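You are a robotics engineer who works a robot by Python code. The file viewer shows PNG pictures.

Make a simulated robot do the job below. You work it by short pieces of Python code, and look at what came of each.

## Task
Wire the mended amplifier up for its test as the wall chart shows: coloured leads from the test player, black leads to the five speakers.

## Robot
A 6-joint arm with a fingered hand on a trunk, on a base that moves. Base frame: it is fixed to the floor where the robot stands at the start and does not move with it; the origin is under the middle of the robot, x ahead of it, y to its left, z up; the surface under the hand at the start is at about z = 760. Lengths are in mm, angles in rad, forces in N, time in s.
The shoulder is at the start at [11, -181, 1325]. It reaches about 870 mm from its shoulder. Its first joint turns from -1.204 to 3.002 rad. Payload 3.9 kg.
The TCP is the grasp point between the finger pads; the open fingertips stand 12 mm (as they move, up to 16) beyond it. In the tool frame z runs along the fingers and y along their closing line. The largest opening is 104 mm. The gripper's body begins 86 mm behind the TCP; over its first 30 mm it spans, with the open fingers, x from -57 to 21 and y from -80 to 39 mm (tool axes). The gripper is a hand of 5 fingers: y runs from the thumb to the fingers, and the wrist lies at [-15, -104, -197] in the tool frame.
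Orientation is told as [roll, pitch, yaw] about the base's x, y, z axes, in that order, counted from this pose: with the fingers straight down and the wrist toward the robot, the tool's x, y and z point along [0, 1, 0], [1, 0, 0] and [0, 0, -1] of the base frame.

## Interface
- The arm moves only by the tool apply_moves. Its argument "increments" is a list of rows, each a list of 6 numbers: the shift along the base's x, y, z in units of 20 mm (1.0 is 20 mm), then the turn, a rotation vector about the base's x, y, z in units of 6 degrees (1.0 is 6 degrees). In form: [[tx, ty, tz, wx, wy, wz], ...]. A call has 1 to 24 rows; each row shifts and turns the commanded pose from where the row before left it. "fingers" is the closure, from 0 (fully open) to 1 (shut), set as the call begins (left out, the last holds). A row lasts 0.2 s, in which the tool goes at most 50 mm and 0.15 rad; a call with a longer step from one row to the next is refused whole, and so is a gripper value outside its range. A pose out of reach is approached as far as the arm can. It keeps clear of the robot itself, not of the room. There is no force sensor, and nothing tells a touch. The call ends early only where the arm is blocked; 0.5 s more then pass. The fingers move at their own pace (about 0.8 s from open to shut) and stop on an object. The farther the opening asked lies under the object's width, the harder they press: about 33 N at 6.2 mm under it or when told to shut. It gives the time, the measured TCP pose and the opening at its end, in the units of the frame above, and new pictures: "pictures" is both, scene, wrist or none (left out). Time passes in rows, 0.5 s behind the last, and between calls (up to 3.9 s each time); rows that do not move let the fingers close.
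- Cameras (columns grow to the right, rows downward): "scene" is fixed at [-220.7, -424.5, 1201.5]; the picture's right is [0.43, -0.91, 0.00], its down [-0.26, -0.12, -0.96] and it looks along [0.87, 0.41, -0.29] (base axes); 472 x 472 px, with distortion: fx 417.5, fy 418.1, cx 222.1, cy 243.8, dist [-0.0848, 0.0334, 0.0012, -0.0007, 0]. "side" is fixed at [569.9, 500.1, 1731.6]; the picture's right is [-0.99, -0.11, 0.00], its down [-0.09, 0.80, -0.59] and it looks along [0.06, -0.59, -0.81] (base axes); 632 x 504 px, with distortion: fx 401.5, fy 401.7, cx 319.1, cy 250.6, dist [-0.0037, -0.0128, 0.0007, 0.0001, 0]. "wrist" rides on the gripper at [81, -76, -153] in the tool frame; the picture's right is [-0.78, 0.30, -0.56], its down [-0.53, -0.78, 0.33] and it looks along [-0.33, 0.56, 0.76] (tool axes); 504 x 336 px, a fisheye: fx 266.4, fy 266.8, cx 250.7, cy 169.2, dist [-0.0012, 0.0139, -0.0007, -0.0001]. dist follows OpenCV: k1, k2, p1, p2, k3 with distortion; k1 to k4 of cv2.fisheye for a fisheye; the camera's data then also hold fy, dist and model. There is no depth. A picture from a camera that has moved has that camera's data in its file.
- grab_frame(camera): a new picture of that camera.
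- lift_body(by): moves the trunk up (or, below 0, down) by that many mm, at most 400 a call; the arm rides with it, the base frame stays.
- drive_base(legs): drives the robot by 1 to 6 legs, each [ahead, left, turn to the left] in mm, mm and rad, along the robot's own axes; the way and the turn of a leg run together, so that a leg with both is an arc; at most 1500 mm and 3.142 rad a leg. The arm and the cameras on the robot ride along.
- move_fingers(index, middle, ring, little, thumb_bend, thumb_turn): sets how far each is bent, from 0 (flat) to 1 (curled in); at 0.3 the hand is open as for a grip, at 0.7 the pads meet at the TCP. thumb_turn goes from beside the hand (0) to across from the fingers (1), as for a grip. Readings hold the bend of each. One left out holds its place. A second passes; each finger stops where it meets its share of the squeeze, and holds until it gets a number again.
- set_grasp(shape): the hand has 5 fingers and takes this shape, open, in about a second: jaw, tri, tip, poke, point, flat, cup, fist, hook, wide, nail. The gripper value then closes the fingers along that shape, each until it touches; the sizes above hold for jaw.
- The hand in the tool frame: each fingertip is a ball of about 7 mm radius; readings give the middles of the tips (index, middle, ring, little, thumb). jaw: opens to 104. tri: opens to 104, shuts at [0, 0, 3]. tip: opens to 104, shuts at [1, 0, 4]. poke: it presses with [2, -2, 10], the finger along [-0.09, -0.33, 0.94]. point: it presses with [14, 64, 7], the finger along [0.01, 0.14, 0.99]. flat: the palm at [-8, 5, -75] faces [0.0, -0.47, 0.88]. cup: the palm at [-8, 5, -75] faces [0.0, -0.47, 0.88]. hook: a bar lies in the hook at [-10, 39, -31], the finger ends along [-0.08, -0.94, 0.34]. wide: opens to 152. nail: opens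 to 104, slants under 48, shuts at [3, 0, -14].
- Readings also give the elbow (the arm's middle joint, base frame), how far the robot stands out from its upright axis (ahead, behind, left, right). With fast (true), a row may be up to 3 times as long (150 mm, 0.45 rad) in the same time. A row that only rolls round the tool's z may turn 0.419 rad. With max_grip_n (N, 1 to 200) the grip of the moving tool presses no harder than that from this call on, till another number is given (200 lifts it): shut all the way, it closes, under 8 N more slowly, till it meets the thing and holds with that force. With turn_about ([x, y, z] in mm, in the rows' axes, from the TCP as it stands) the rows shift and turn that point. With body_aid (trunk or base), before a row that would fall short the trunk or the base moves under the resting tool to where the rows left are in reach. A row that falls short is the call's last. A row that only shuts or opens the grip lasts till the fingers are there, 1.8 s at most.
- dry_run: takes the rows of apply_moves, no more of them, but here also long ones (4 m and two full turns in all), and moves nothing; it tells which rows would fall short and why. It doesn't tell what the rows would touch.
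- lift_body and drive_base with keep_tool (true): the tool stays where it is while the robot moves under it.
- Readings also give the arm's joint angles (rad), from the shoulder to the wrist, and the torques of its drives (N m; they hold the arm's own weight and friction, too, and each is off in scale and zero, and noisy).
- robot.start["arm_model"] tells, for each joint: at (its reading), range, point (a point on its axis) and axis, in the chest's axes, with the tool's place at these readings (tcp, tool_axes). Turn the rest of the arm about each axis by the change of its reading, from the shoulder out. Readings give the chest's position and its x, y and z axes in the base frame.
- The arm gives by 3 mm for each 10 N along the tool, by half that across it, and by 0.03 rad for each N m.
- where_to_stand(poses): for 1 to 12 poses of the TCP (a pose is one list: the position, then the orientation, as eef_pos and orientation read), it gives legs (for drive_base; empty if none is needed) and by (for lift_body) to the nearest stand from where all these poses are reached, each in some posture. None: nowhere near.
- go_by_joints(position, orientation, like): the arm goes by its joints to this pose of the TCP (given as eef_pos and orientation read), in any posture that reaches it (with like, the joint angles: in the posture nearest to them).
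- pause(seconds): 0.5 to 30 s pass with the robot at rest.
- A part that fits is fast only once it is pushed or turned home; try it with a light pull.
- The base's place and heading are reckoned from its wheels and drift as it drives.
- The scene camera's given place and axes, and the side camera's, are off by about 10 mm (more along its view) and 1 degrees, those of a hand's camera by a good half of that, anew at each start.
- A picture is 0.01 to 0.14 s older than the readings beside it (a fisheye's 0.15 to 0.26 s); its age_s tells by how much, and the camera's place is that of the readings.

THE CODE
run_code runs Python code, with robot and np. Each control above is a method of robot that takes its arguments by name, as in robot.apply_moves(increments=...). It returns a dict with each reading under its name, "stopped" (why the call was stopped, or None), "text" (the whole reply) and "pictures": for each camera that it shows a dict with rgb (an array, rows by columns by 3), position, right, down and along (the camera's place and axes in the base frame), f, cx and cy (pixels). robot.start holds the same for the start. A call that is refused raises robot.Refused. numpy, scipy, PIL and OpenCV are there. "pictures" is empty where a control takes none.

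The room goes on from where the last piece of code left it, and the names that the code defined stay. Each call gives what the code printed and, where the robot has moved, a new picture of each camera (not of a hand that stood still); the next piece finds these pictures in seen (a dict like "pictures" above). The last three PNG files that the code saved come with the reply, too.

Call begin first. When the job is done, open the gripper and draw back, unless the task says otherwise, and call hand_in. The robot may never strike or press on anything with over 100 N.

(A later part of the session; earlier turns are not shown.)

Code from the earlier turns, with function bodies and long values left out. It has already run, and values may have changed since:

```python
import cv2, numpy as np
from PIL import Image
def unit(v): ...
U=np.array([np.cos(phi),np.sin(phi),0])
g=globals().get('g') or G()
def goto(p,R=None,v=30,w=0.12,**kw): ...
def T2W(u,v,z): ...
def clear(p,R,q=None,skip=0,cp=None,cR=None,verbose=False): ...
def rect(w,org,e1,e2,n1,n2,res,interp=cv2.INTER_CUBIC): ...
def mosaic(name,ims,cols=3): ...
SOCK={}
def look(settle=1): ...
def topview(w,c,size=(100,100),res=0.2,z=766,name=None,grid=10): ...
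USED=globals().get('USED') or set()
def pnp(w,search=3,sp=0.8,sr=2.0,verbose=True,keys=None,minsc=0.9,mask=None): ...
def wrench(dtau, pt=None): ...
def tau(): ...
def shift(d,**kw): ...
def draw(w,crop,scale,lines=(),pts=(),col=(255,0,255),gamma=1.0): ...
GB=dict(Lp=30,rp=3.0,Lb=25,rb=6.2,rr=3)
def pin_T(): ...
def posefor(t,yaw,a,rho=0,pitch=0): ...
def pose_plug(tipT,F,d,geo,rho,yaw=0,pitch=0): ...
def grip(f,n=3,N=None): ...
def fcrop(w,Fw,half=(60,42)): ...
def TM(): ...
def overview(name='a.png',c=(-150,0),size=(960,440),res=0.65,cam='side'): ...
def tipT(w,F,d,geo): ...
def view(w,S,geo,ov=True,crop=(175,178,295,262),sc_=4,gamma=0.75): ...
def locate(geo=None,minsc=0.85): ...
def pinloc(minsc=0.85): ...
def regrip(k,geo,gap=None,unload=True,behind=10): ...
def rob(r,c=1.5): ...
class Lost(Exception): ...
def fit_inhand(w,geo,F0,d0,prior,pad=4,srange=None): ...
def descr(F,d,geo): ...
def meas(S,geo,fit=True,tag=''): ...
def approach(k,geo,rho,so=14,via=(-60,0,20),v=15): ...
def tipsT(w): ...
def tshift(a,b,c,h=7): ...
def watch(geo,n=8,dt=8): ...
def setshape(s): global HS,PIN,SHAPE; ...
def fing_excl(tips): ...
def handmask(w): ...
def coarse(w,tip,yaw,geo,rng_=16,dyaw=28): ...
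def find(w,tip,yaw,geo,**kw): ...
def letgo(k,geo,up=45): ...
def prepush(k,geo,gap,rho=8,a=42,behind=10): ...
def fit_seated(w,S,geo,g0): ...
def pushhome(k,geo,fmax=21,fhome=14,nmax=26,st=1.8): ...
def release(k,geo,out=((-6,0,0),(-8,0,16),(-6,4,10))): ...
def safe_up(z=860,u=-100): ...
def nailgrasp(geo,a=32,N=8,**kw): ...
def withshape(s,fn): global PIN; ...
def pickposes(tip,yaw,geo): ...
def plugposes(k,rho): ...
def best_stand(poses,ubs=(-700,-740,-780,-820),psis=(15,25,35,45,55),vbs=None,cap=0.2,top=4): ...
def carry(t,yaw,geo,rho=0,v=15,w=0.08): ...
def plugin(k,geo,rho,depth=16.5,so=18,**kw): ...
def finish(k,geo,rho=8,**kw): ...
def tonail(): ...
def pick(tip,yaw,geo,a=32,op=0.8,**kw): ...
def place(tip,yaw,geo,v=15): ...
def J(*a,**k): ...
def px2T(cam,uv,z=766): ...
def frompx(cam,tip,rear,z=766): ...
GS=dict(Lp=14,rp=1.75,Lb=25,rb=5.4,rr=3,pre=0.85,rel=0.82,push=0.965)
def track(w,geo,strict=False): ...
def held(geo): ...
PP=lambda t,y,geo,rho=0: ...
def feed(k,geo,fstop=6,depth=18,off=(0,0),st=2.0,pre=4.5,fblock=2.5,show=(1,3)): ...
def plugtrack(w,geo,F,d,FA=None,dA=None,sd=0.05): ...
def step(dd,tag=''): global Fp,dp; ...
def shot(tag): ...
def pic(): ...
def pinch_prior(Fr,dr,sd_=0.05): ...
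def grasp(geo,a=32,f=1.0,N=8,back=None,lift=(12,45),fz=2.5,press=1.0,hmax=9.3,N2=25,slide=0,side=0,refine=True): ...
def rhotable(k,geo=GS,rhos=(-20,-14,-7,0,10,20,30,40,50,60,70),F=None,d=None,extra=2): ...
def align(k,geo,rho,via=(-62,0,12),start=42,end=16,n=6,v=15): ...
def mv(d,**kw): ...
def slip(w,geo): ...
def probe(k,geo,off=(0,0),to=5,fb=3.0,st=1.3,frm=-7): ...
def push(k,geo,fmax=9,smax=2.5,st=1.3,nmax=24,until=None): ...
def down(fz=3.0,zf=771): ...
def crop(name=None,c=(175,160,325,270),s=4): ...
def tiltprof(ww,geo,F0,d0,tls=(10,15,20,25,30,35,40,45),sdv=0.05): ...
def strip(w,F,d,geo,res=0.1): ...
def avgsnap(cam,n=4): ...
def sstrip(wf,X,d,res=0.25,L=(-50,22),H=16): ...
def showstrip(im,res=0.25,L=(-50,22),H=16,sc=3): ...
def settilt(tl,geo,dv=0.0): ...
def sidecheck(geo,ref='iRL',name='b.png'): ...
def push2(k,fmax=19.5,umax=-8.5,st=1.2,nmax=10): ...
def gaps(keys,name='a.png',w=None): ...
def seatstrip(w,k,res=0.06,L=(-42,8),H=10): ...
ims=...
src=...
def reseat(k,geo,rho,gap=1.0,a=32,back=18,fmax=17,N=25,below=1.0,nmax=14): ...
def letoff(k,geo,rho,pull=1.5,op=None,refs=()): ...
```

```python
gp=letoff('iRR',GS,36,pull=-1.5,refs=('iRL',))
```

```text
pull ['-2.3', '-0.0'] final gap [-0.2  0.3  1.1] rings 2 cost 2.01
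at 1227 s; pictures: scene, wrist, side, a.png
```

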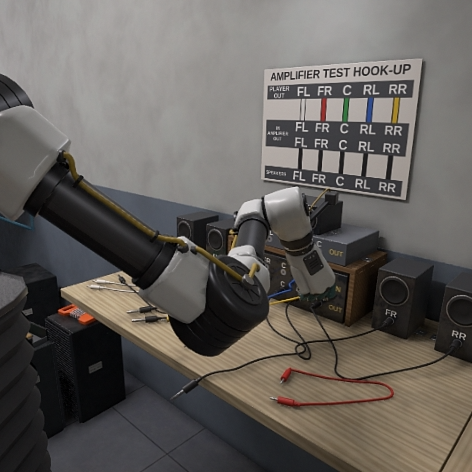

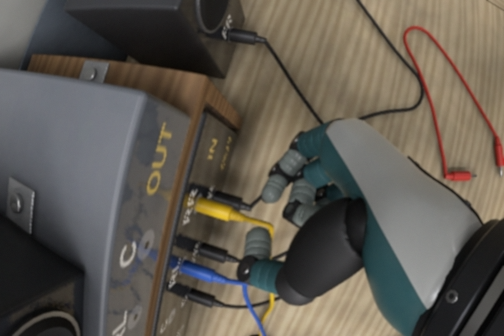

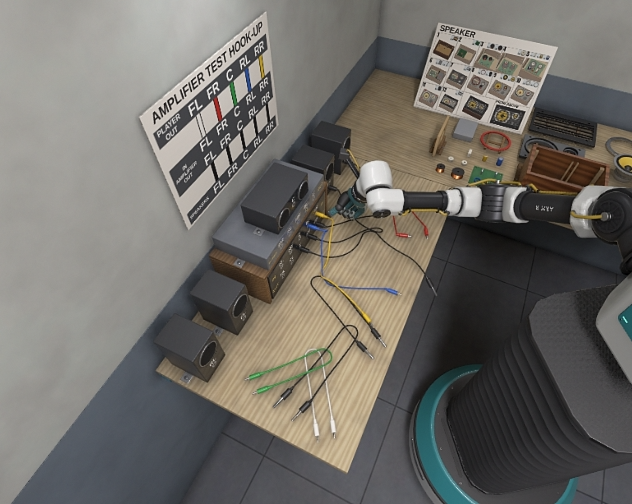

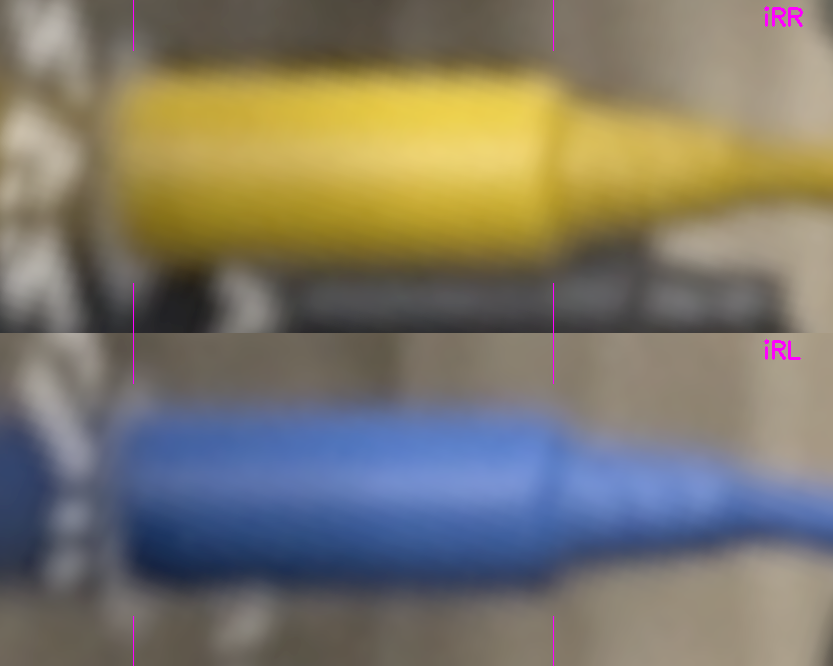

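```python
shift((-30,-10,20),n=3); shift((-40,0,20),n=3)
J(*posefor((-200,40,880),75,32),v=25,w=0.12)
J(*posefor((-235,100,860),140,30),v=25,w=0.12)
w=look(); w=pnp(w)
topview(w,(-235,170),(300,240),0.25,name='a.png',grid=20)
print(best_stand(pickposes((-326,167),148,GB)+plugposes('oFL',10)))
```

```text
pnp ['iFL', 'iFR', 'pFR', 'sFL'] rms 0.05 max 0.09 d(uvz) [ 0.99 -0.06 -1.15] rot [ 2.2  1.4 -1.3] sd [0.31 0.27 0.38]
here 0.17 [-780.   73.   35.]
None
at 1236 s; pictures: scene, wrist, side, a.png
```

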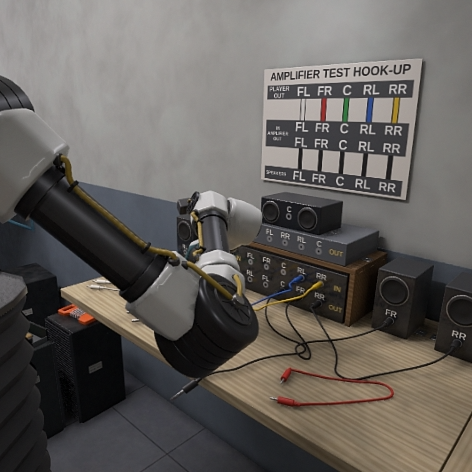

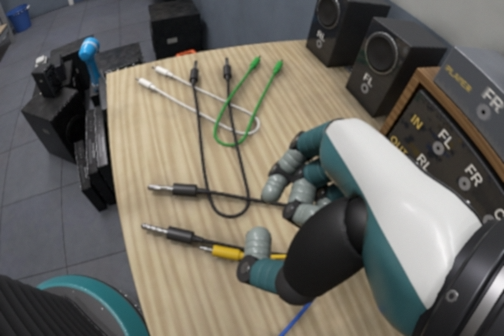

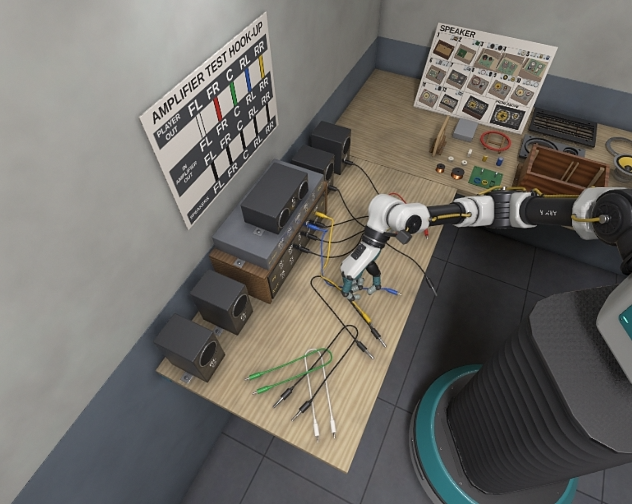

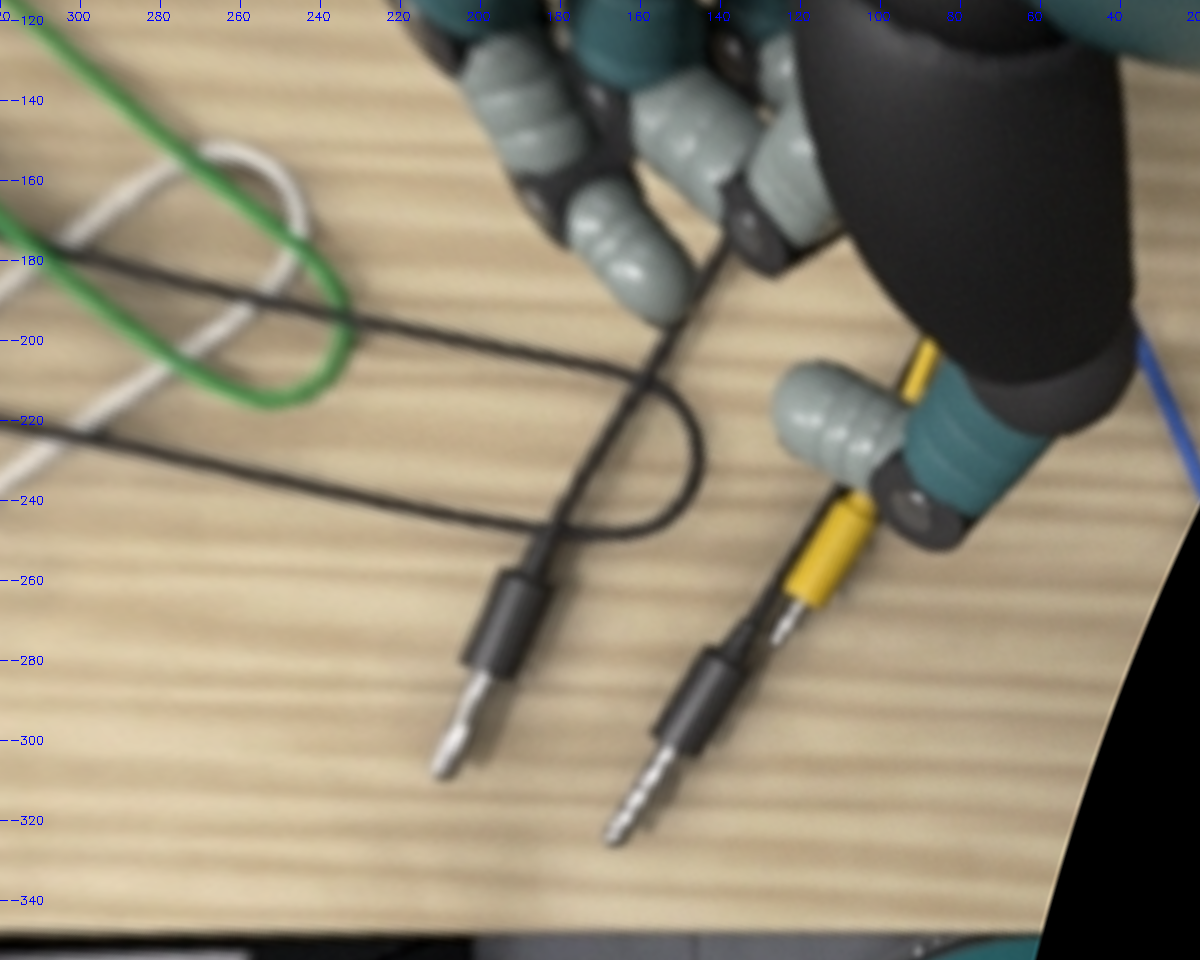

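```python
grasp.__defaults__=tuple(15 if (isinstance(x,int) and x==25) else x for x in grasp.__defaults__); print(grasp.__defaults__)
ok=pick((-326,167),149,GB,a=30,op=0.79)
```

```text
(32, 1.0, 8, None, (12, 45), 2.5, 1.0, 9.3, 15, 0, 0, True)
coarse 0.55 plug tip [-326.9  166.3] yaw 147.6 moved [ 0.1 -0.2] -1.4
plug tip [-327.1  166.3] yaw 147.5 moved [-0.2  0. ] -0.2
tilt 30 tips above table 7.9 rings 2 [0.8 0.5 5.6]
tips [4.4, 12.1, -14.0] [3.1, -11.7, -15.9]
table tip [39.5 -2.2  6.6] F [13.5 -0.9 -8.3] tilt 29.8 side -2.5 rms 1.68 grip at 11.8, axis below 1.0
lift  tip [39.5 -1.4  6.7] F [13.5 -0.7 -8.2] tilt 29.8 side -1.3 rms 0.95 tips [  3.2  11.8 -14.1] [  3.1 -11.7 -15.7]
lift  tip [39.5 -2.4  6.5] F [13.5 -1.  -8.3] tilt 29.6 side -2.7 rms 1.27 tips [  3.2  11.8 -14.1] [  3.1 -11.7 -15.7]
at 1255 s; pictures: scene, wrist, side, a.png
```

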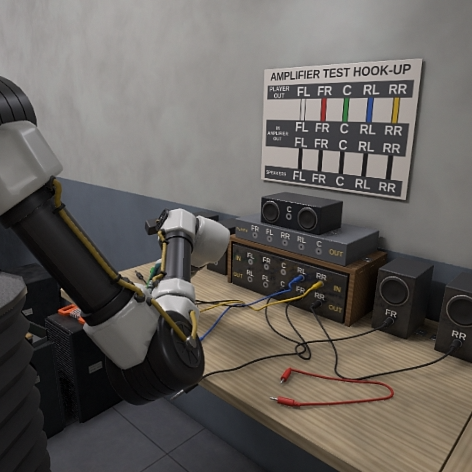

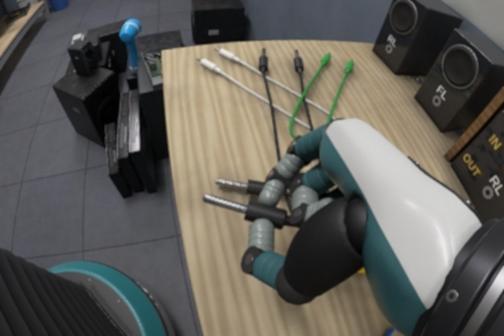

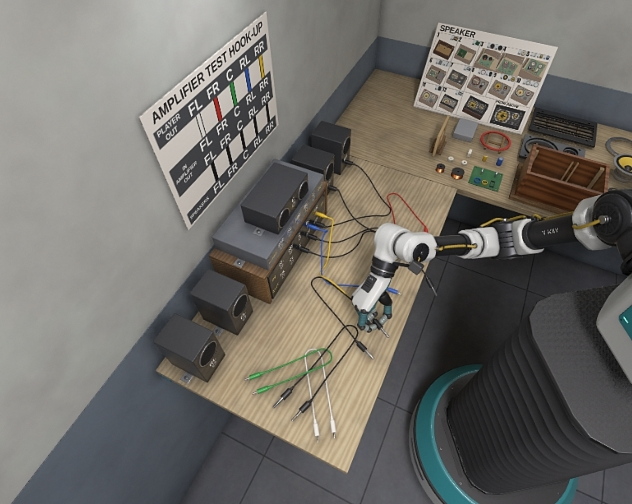

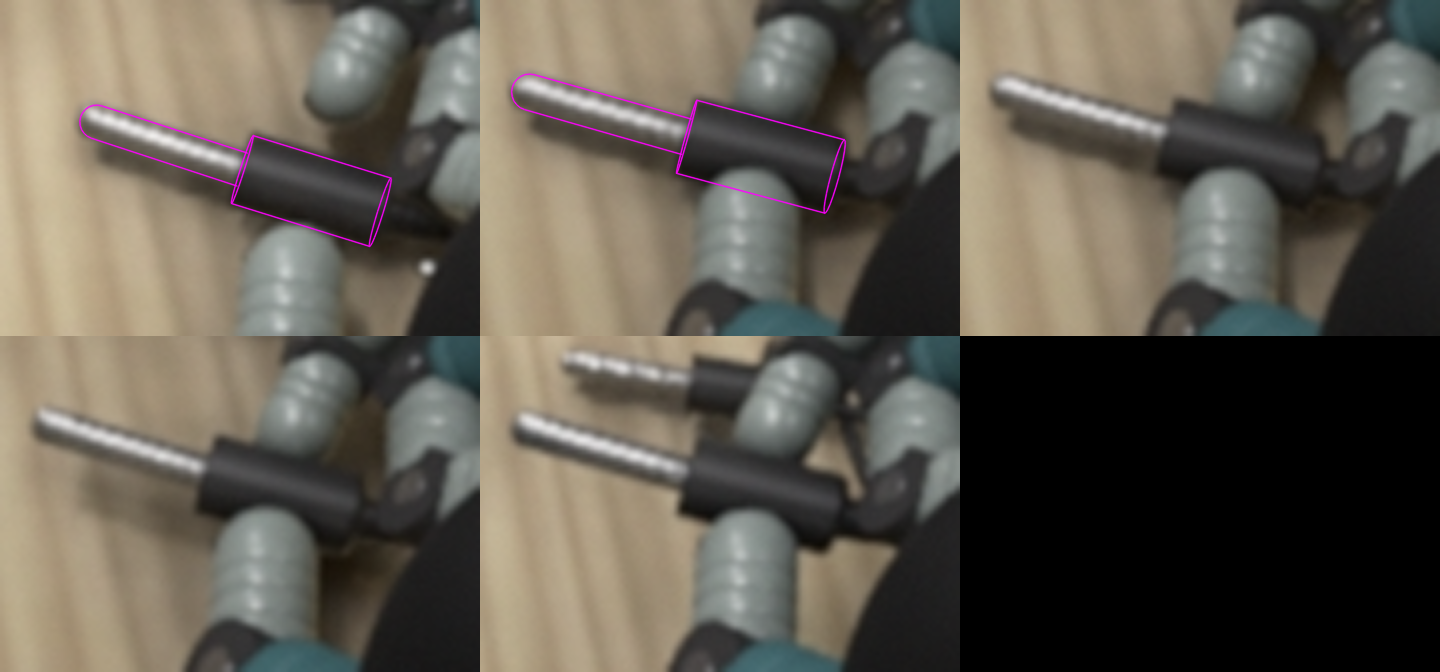

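```python
rhotable('oFL',GB,rhos=(-10,0,10,20,30),extra=-14)
carry((-240,185,825),110,GB)
carry((-160,130,825),55,GB)
carry((-95,62,812),8,GB,rho=5)
overview('a.png',c=(-170,100),size=(500,360),res=0.5); crop('b.png',(120,120,360,330),4);
```

```text
oFL -10:-/pla0 0:0.04/pla5 10:0.14/pla12 20:0.23/spk9 30:0.29/spk9
poor fit 2.60, kept the old pose
carry tip [39.5 -2.4  6.5] F [13.5 -1.  -8.3] tilt 29.6 side -2.7 rms 2.60
poor fit 2.28, kept the old pose
carry tip [39.5 -2.4  6.5] F [13.5 -1.  -8.3] tilt 29.6 side -2.7 rms 2.28
poor fit 6.62, kept the old pose
carry tip [39.5 -2.4  6.5] F [13.5 -1.  -8.3] tilt 29.6 side -2.7 rms 6.62
at 1268 s; pictures: scene, wrist, side, c.png, a.png, b.png
```

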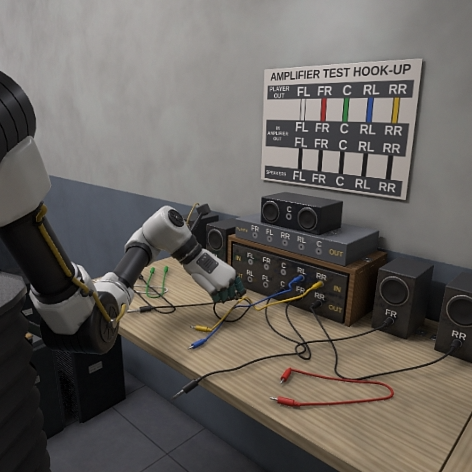

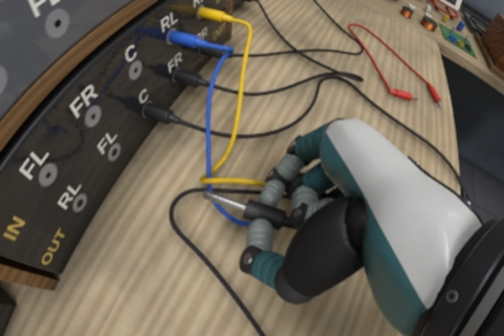

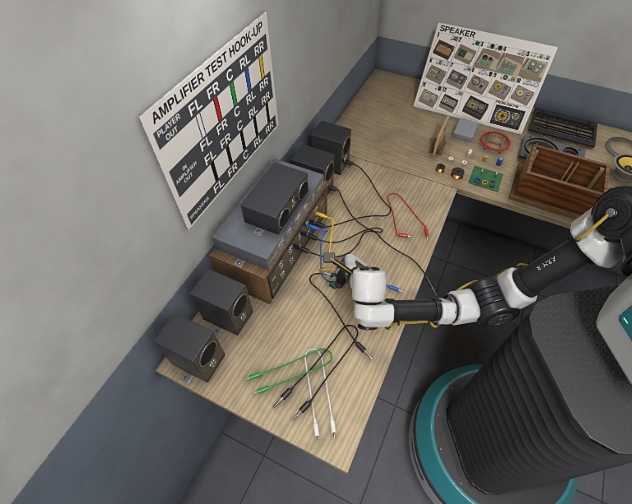

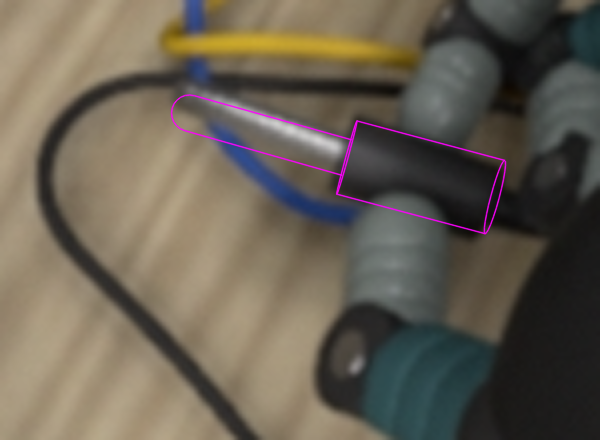

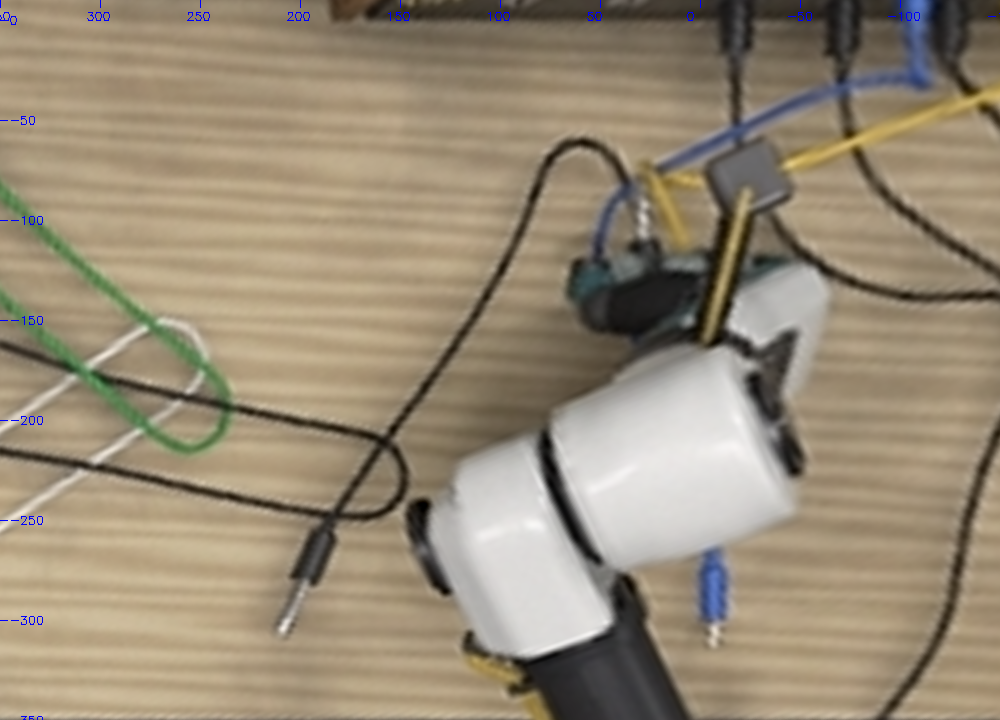

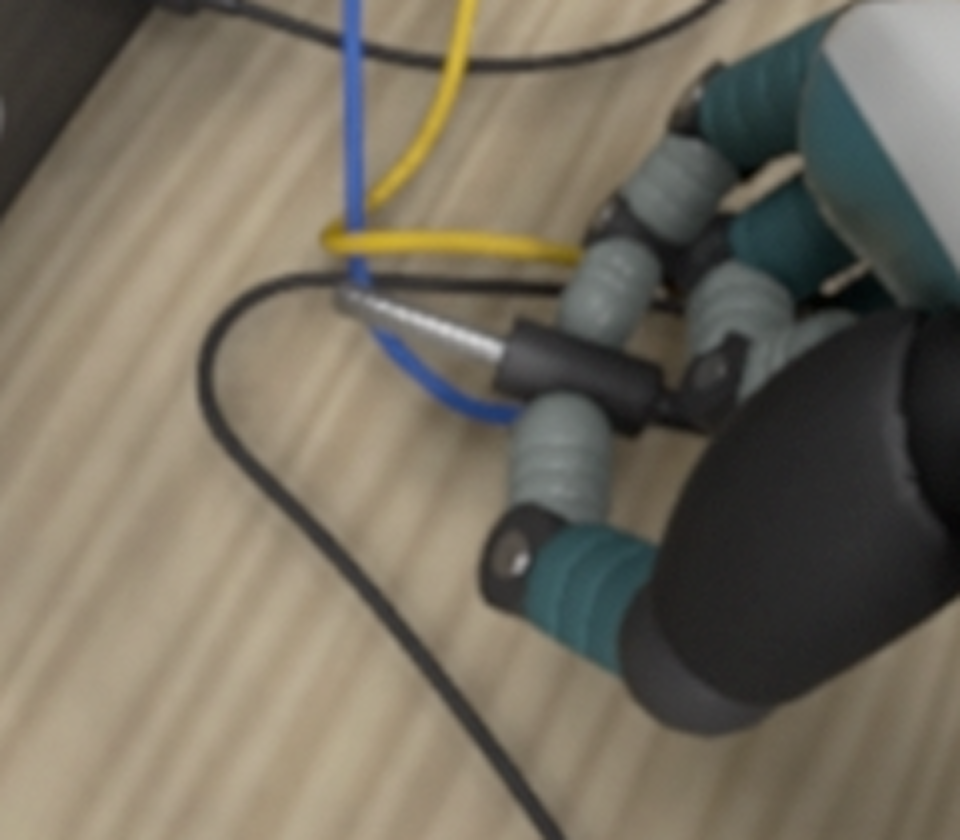

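```python
GB['rmsmax']=3.2
S=SOCK['oFL']; g.bias=np.zeros(3)
J(*pose_plug(S+[-35,5,22],g.F,g.d,GB,35),v=15,w=0.08)
w=look(); track(w,GB); print(descr(g.F,g.d,GB)); tiltprof(w,GB,g.F,g.d,tls=(15,20,25,30,35,40))
Image.fromarray(view(w,S,GB,crop=(170,170,300,261),sc_=6)).save('a.png')
src='''
def sidecheck(geo,ref='iRL',name='b.png'):
    wf=avgsnap('side',4); w=locate(geo); X=w['p']+w['R']@g.F; d=w['R']@g.d; L=(-50,geo['Lp']+8)
    im1,e2=sstrip(wf,X,d,L=L); im2,_=sstrip(wf,T2W(*SOCK[ref]),U,L=L); print('side gain %.2f'%(-e2@unit(X-w['position'])))
    mosaic(name,[showstrip(im1,L=L),showstrip(im2,L=L)],1)
'''
open('lib31.py','a').write(src); exec(src)
sidecheck(GB)
```

```text
tip [40.2  0.2  7.3] F [14.2 -0.2 -7.7] tilt 30.0 side 0.9 rms 1.82
15:1.937(-6.3) 20:1.910(-3.8) 25:1.871(-1.2) 30:1.824(1.0) 35:1.864(2.9) 40:2.053(5.0)
side gain 0.63
at 1278 s; pictures: scene, wrist, side, a.png, b.png
```

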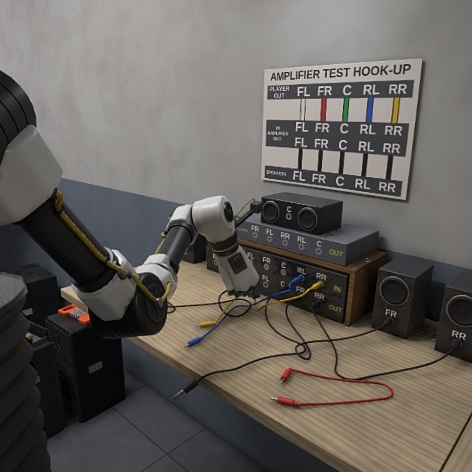

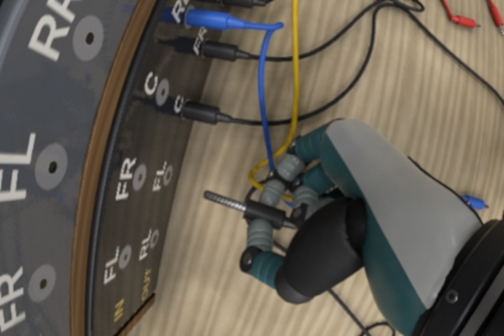

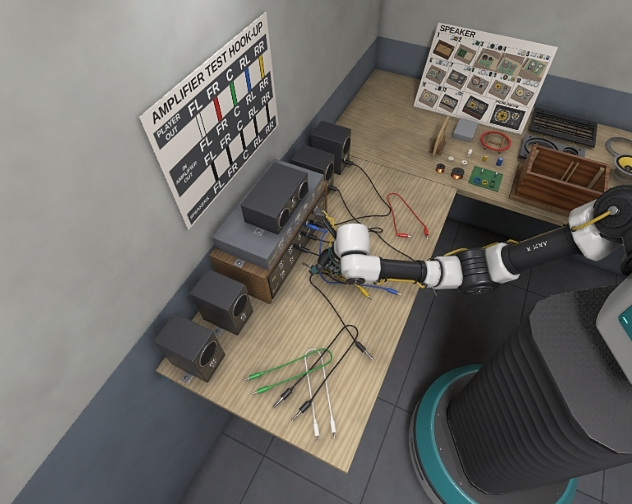

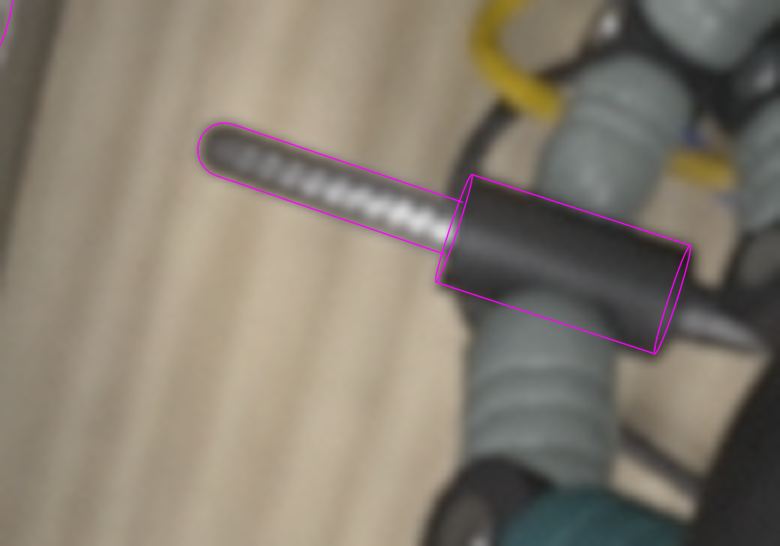

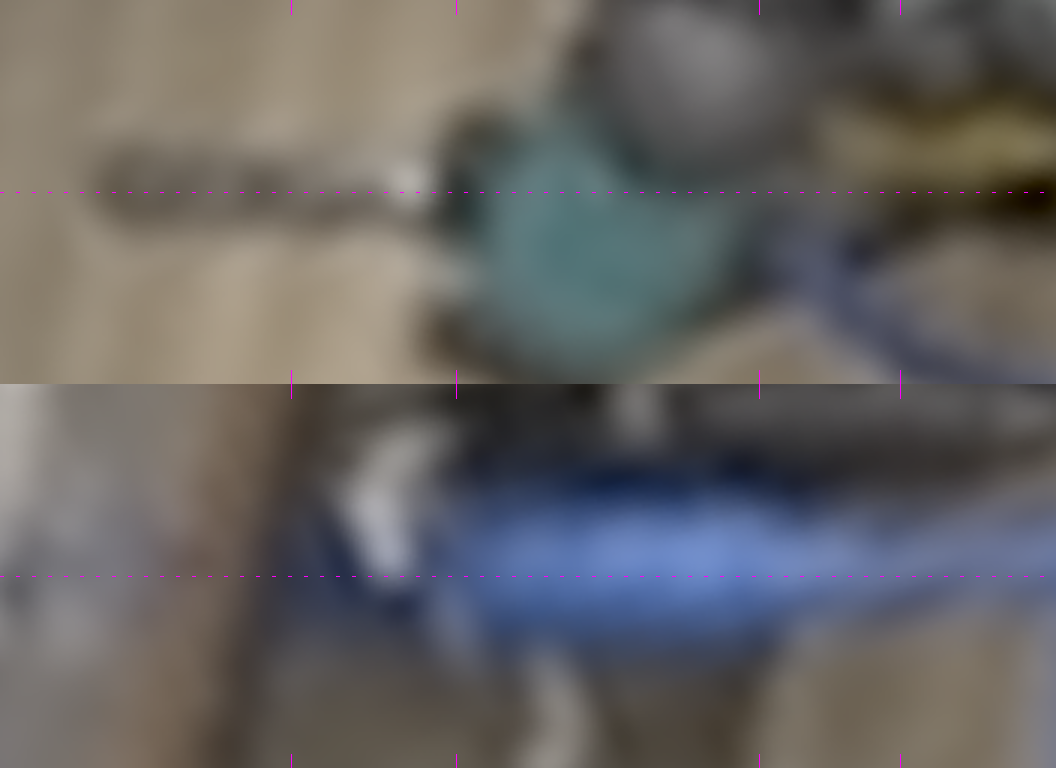

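```python
rhotable('oFL',GB,rhos=(0,5,10,15,20),extra=4)
est=align('oFL',GB,10,via=(-40,0,8),start=30,end=14,n=4)
res=probe('oFL',GB,to=9,st=1.6)
```

```text
oFL 0:0.01/pla-2 5:0.07/pla2 10:0.12/spk6 15:0.16/spk0 20:0.20/spk-1
 rings 6 tip [40.2  0.6  7.2] F [14.2 -0.1 -7.8] tilt 29.9 side 1.3 rms 1.33 | rel [-34.7  -2.4  -0.8] ang [-0.3 -0.3]
  rings 7 rel [-29.9  -0.6   0.6] est [-29.9  -0.6   0.6] bias [-0. -1.  0.] tip [40.1  0.7  7.1] F [14.1 -0.1 -7.8] tilt 29.8 side 1.6 rms 1.20
  rings 7 rel [-26.3   0.3  -0.3] est [-26.1   0.2  -0.2] bias [ 0.4 -1.  -0.1] 
  rings 7 rel [-23.    0.8  -0.5] est [-22.4   0.3  -0.2] bias [ 0.1 -1.5  0. ] tip [40.   0.6  7.2] F [14.  -0.5 -7.6] tilt 29.7 side 2.1 rms 1.03
  rings 7 rel [-18.2   0.4   0.2] est [-18.4   0.1   0. ] bias [ 0.6 -1.8  0. ] 
  rings 7 rel [-15.1   0.4  -0.7] est [-14.6   0.2  -0.3] bias [ 0.7 -2.1 -0.4] tip [40.   0.7  7.2] F [13.9 -0.4 -7.7] tilt 29.8 side 2.0 rms 0.87
ang [-0.5  0.1]
-5.4:-0.5|0.0,1 -3.8:0.2|0.0,1 -2.2:-0.1|0.0,1 -0.6:0.8|0.0,0 1.0:0.7|-0.0,1 2.6:-0.5|0.0,2 4.2:0.6|-0.0,1 5.8:0.3|-0.2,1 7.4:0.3|-0.1,0 9.0:-0.4|-0.1,1 in
at 1301 s; pictures: scene, wrist, side, a.png, b.png
```

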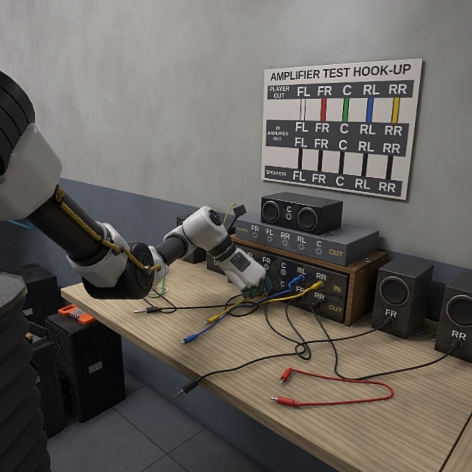

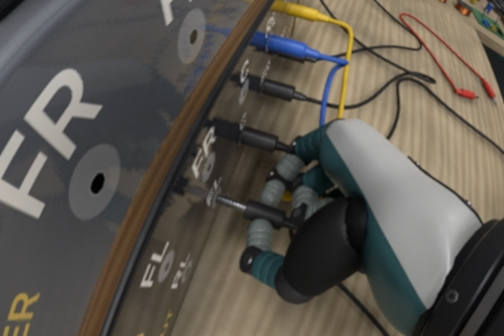

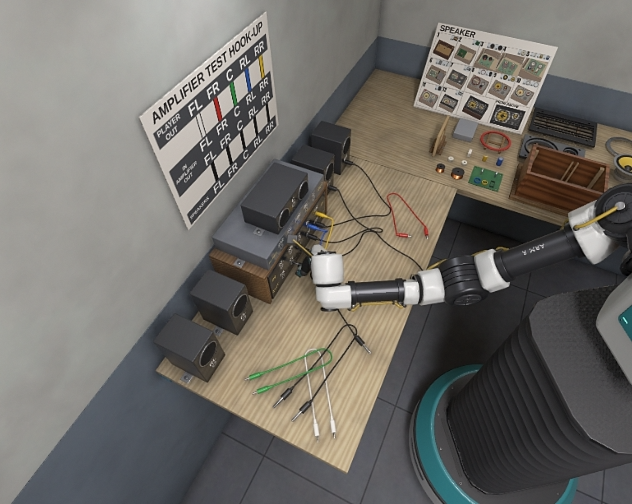

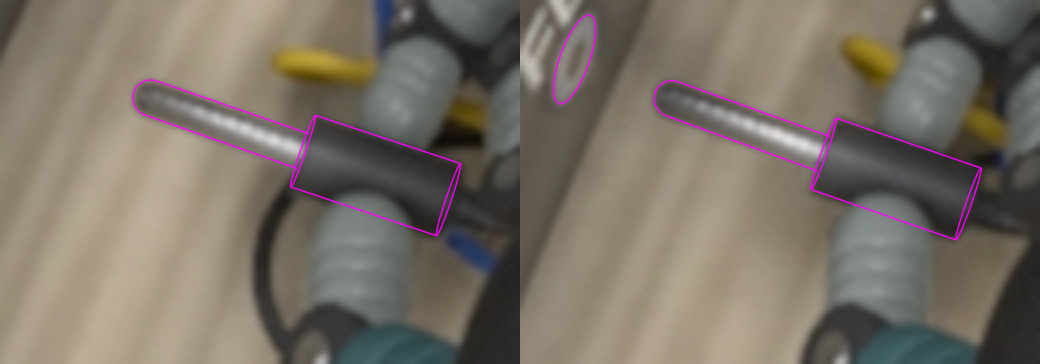

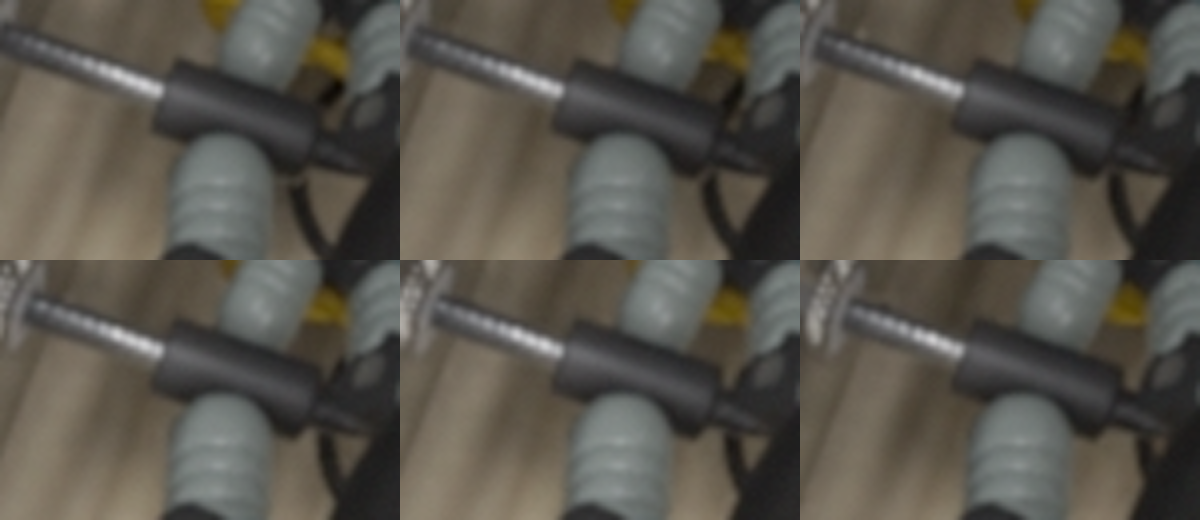

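```python
src='''
def push(k,geo,fmax=9,smax=2.5,st=1.3,nmax=24,until=None,umax=-9.5):
    S=SOCK[k]; log=[]; until=geo['Lp']+0.8 if until is None else until; g.pw=[]
    for it in range(nmax):
        mv((st,0,0)); Fz=wrench(tau()-g.t0); w=look(0); g.pw.append(w); sl,sa=slip(w,geo)
        dep=(tipT(w,g.Fs,g.ds,geo)-S+g.bias); c=clear(g.p,g.R,skip=17); e=pin_T()-S+g.bias
        log.append('%.1f:%.1f|%.1f,%.0f'%(dep[0],-Fz[0],sl-g.s0,sa))
        if -Fz[0]>fmax or sl-g.s0>smax or dep[0]>until or c[0]<1.5 or e[0]>umax: break
    print(' '.join(log)); print('F',Fz.round(1),'dep',dep.round(1),'pinch',e.round(1),'clear',c); i=np.unique(np.linspace(0,len(g.pw)-1,6).round().astype(int))
    mosaic('b.png',[draw(g.pw[j],(205,185,305,250),4,gamma=0.8) for j in i]); g.dep=dep; return dep,Fz
'''
open('lib32.py','w').write(src); exec(src)
grip(1.0,3,25)
dep,Fz=push('oFL',GB,fmax=18,smax=4.5,st=1.6,nmax=24)
```

```text
9.2:1.6|0.3,2 12.0:2.9|0.7,3 10.0:3.3|2.1,-0 10.1:4.4|2.4,0 12.2:7.3|2.4,0 12.4:9.0|2.7,1 14.0:8.9|2.8,-0 15.0:8.9|3.0,0 16.2:10.8|3.0,0 16.4:12.2|3.1,-1 17.9:14.3|3.1,-1 18.5:16.1|3.8,-1 20.3:14.7|4.1,-1 22.5:13.1|4.0,-2 23.7:13.9|4.1,-2 24.3:14.4|4.0,-2 26.4:11.6|4.3,-3 28.2:12.7|4.3,-6 25.9:13.3|6.8,-7
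F [-13.3  -1.5   3.1] dep [25.9  0.4  3.6] pinch [-9.8 -0.3  1.6] clear (9.3, 'player', 20)
at 1315 s; pictures: scene, wrist, side, b.png
```

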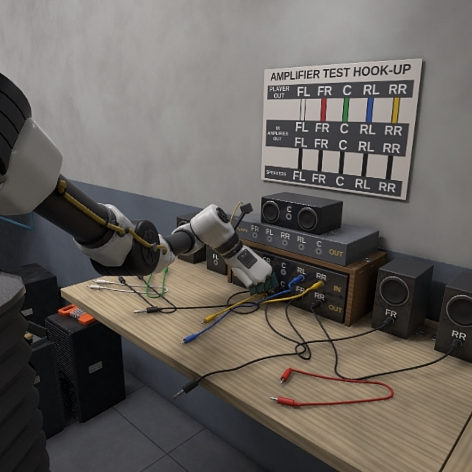

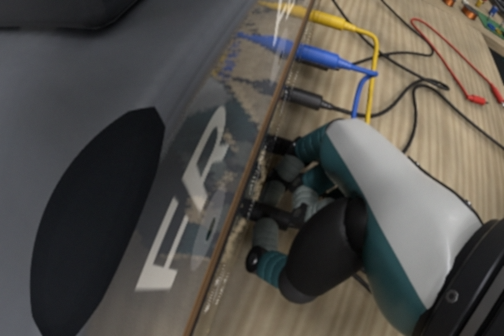

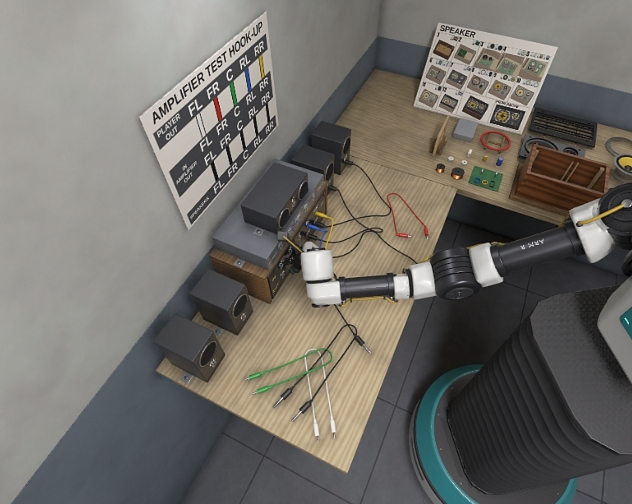

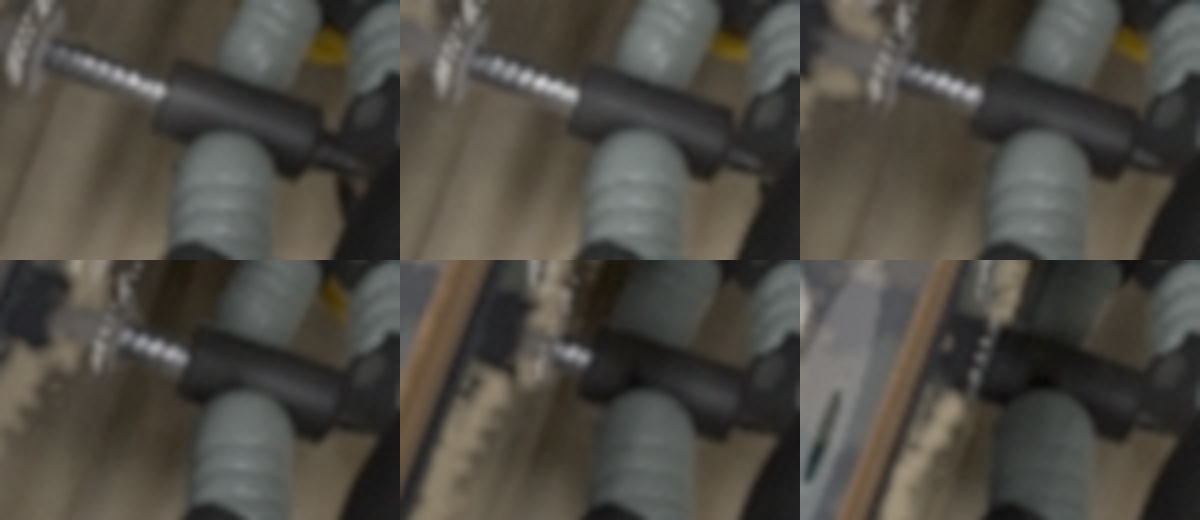

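```python
src='''
def loosen(k,geo,rho):
    USED.add(k); Fz=wrench(tau()-g.t0); mv((min(0,(Fz[0]+2)*0.5),0,0),n=2); Fz=wrench(tau()-g.t0)
    if Fz[0]<-2.5: mv(((Fz[0]+1)*0.5,0,0))
    grip(geo['rel'],4,200); n=np.array([0,-np.sin(np.radians(rho)),np.cos(np.radians(rho))]); shift(np.array([-5,0,0])+8*n,n=2)
'''
open('lib32.py','a').write(src); exec(src)
loosen('oFL',GB,10)
reseat('oFL',GB,10,gap=0.5,a=32,back=18,fmax=18)
gp=letoff('oFL',GB,10,pull=-1.5,refs=('oC',))
```

```text
grip F [ 2.3 -2.  -1.9] [2.5, 11.3, -14.1] [1.7, -11.8, -15.5]
-18.2:-1.2 -18.0:1.9 -17.6:5.7 -17.9:8.4 -17.6:9.1 -17.0:12.3 -16.9:14.7 -16.4:15.3 -14.3:16.8 -13.8:17.9 -15.1:18.6 [-18.6  -0.4   0.5]
pull ['-4.2', '-2.1', '0.9'] final gap [0.1 0.2 0.2] rings 7 cost 0.21
at 1342 s; pictures: scene, wrist, side, b.png, a.png
```

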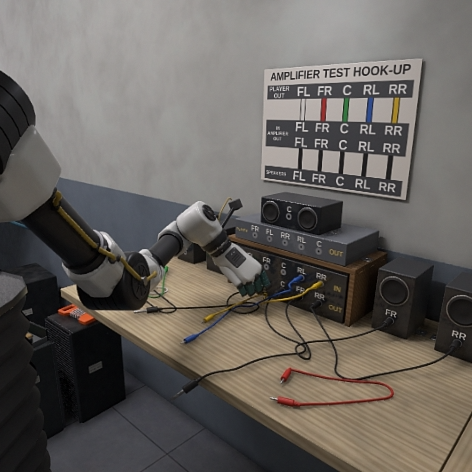

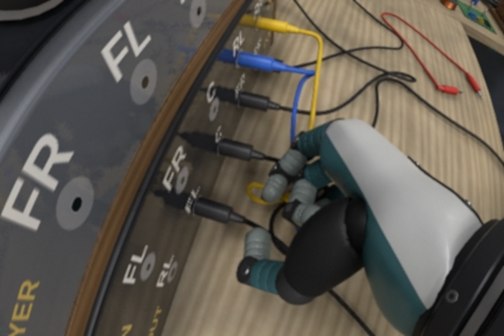

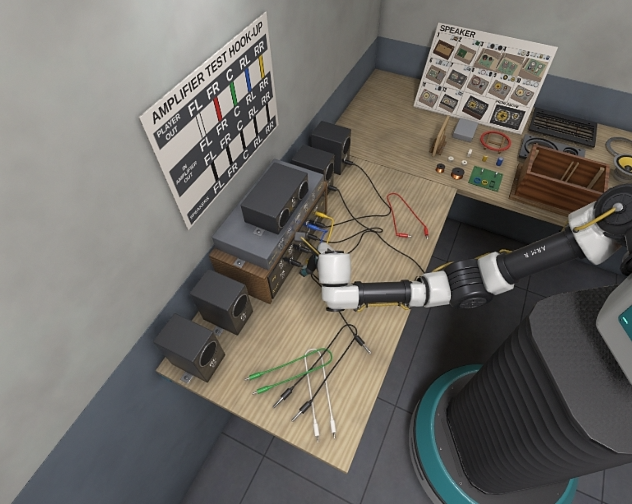

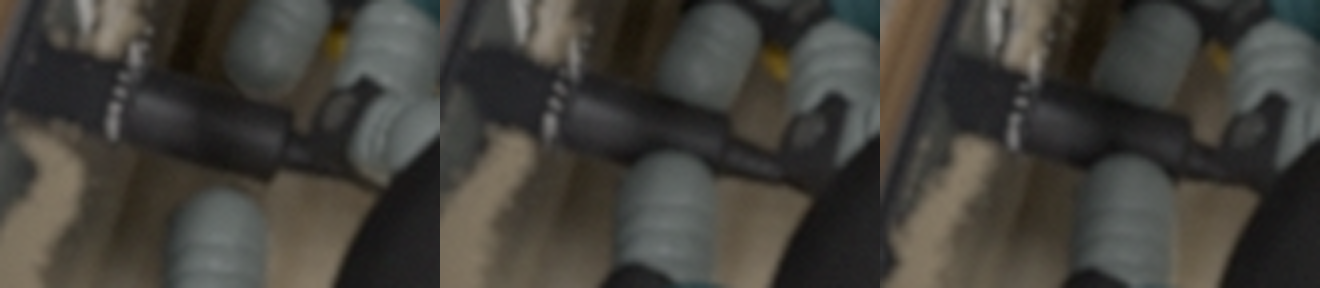

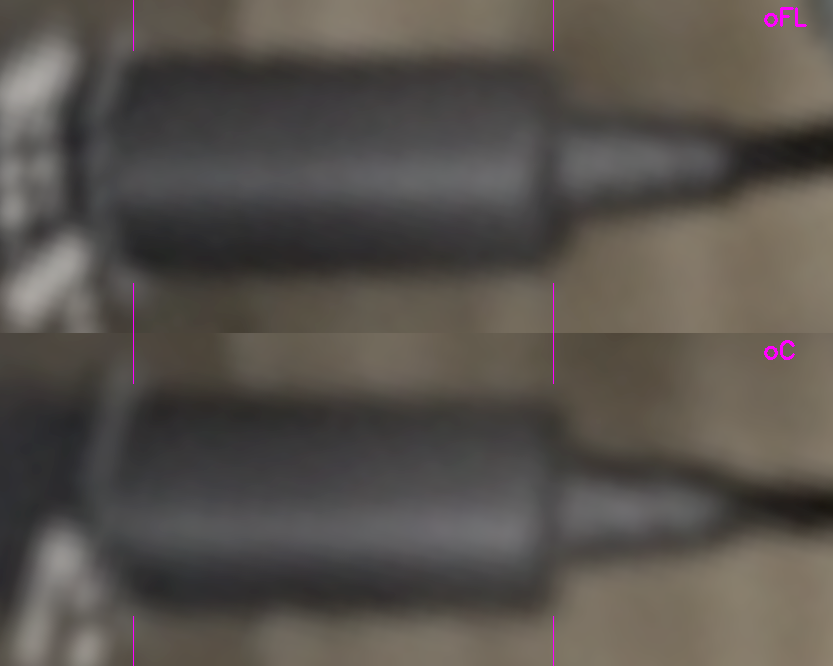

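```python
shift((-25,0,25),n=3); shift((-45,0,35),n=3)
J(*posefor((-190,30,890),70,32),v=25,w=0.12)
overview('a.png',c=(-170,170),size=(640,400),res=0.5)
t,y=frompx('side',(372,357),(360,345)) if False else (None,None)
print(SOCK['sFL'],SOCK['sRL'])
print(best_stand(pickposes((-300,200),160,GB)+plugposes('sFL',10)[:2]))
```

```text
[ 29.8 260.  792. ] [ 29.8 395.  792. ]
here -9.00 [-780.   73.   35.]
[(np.float64(0.21), -740, 400.0, 25), (0.15, -700, 220.0, 35), (0.17, -700, 340.0, 25), (np.float64(0.15), -740, 340.0, 25)]
(-740, 400.0, 25)
at 1348 s; pictures: scene, wrist, side, a.png
```

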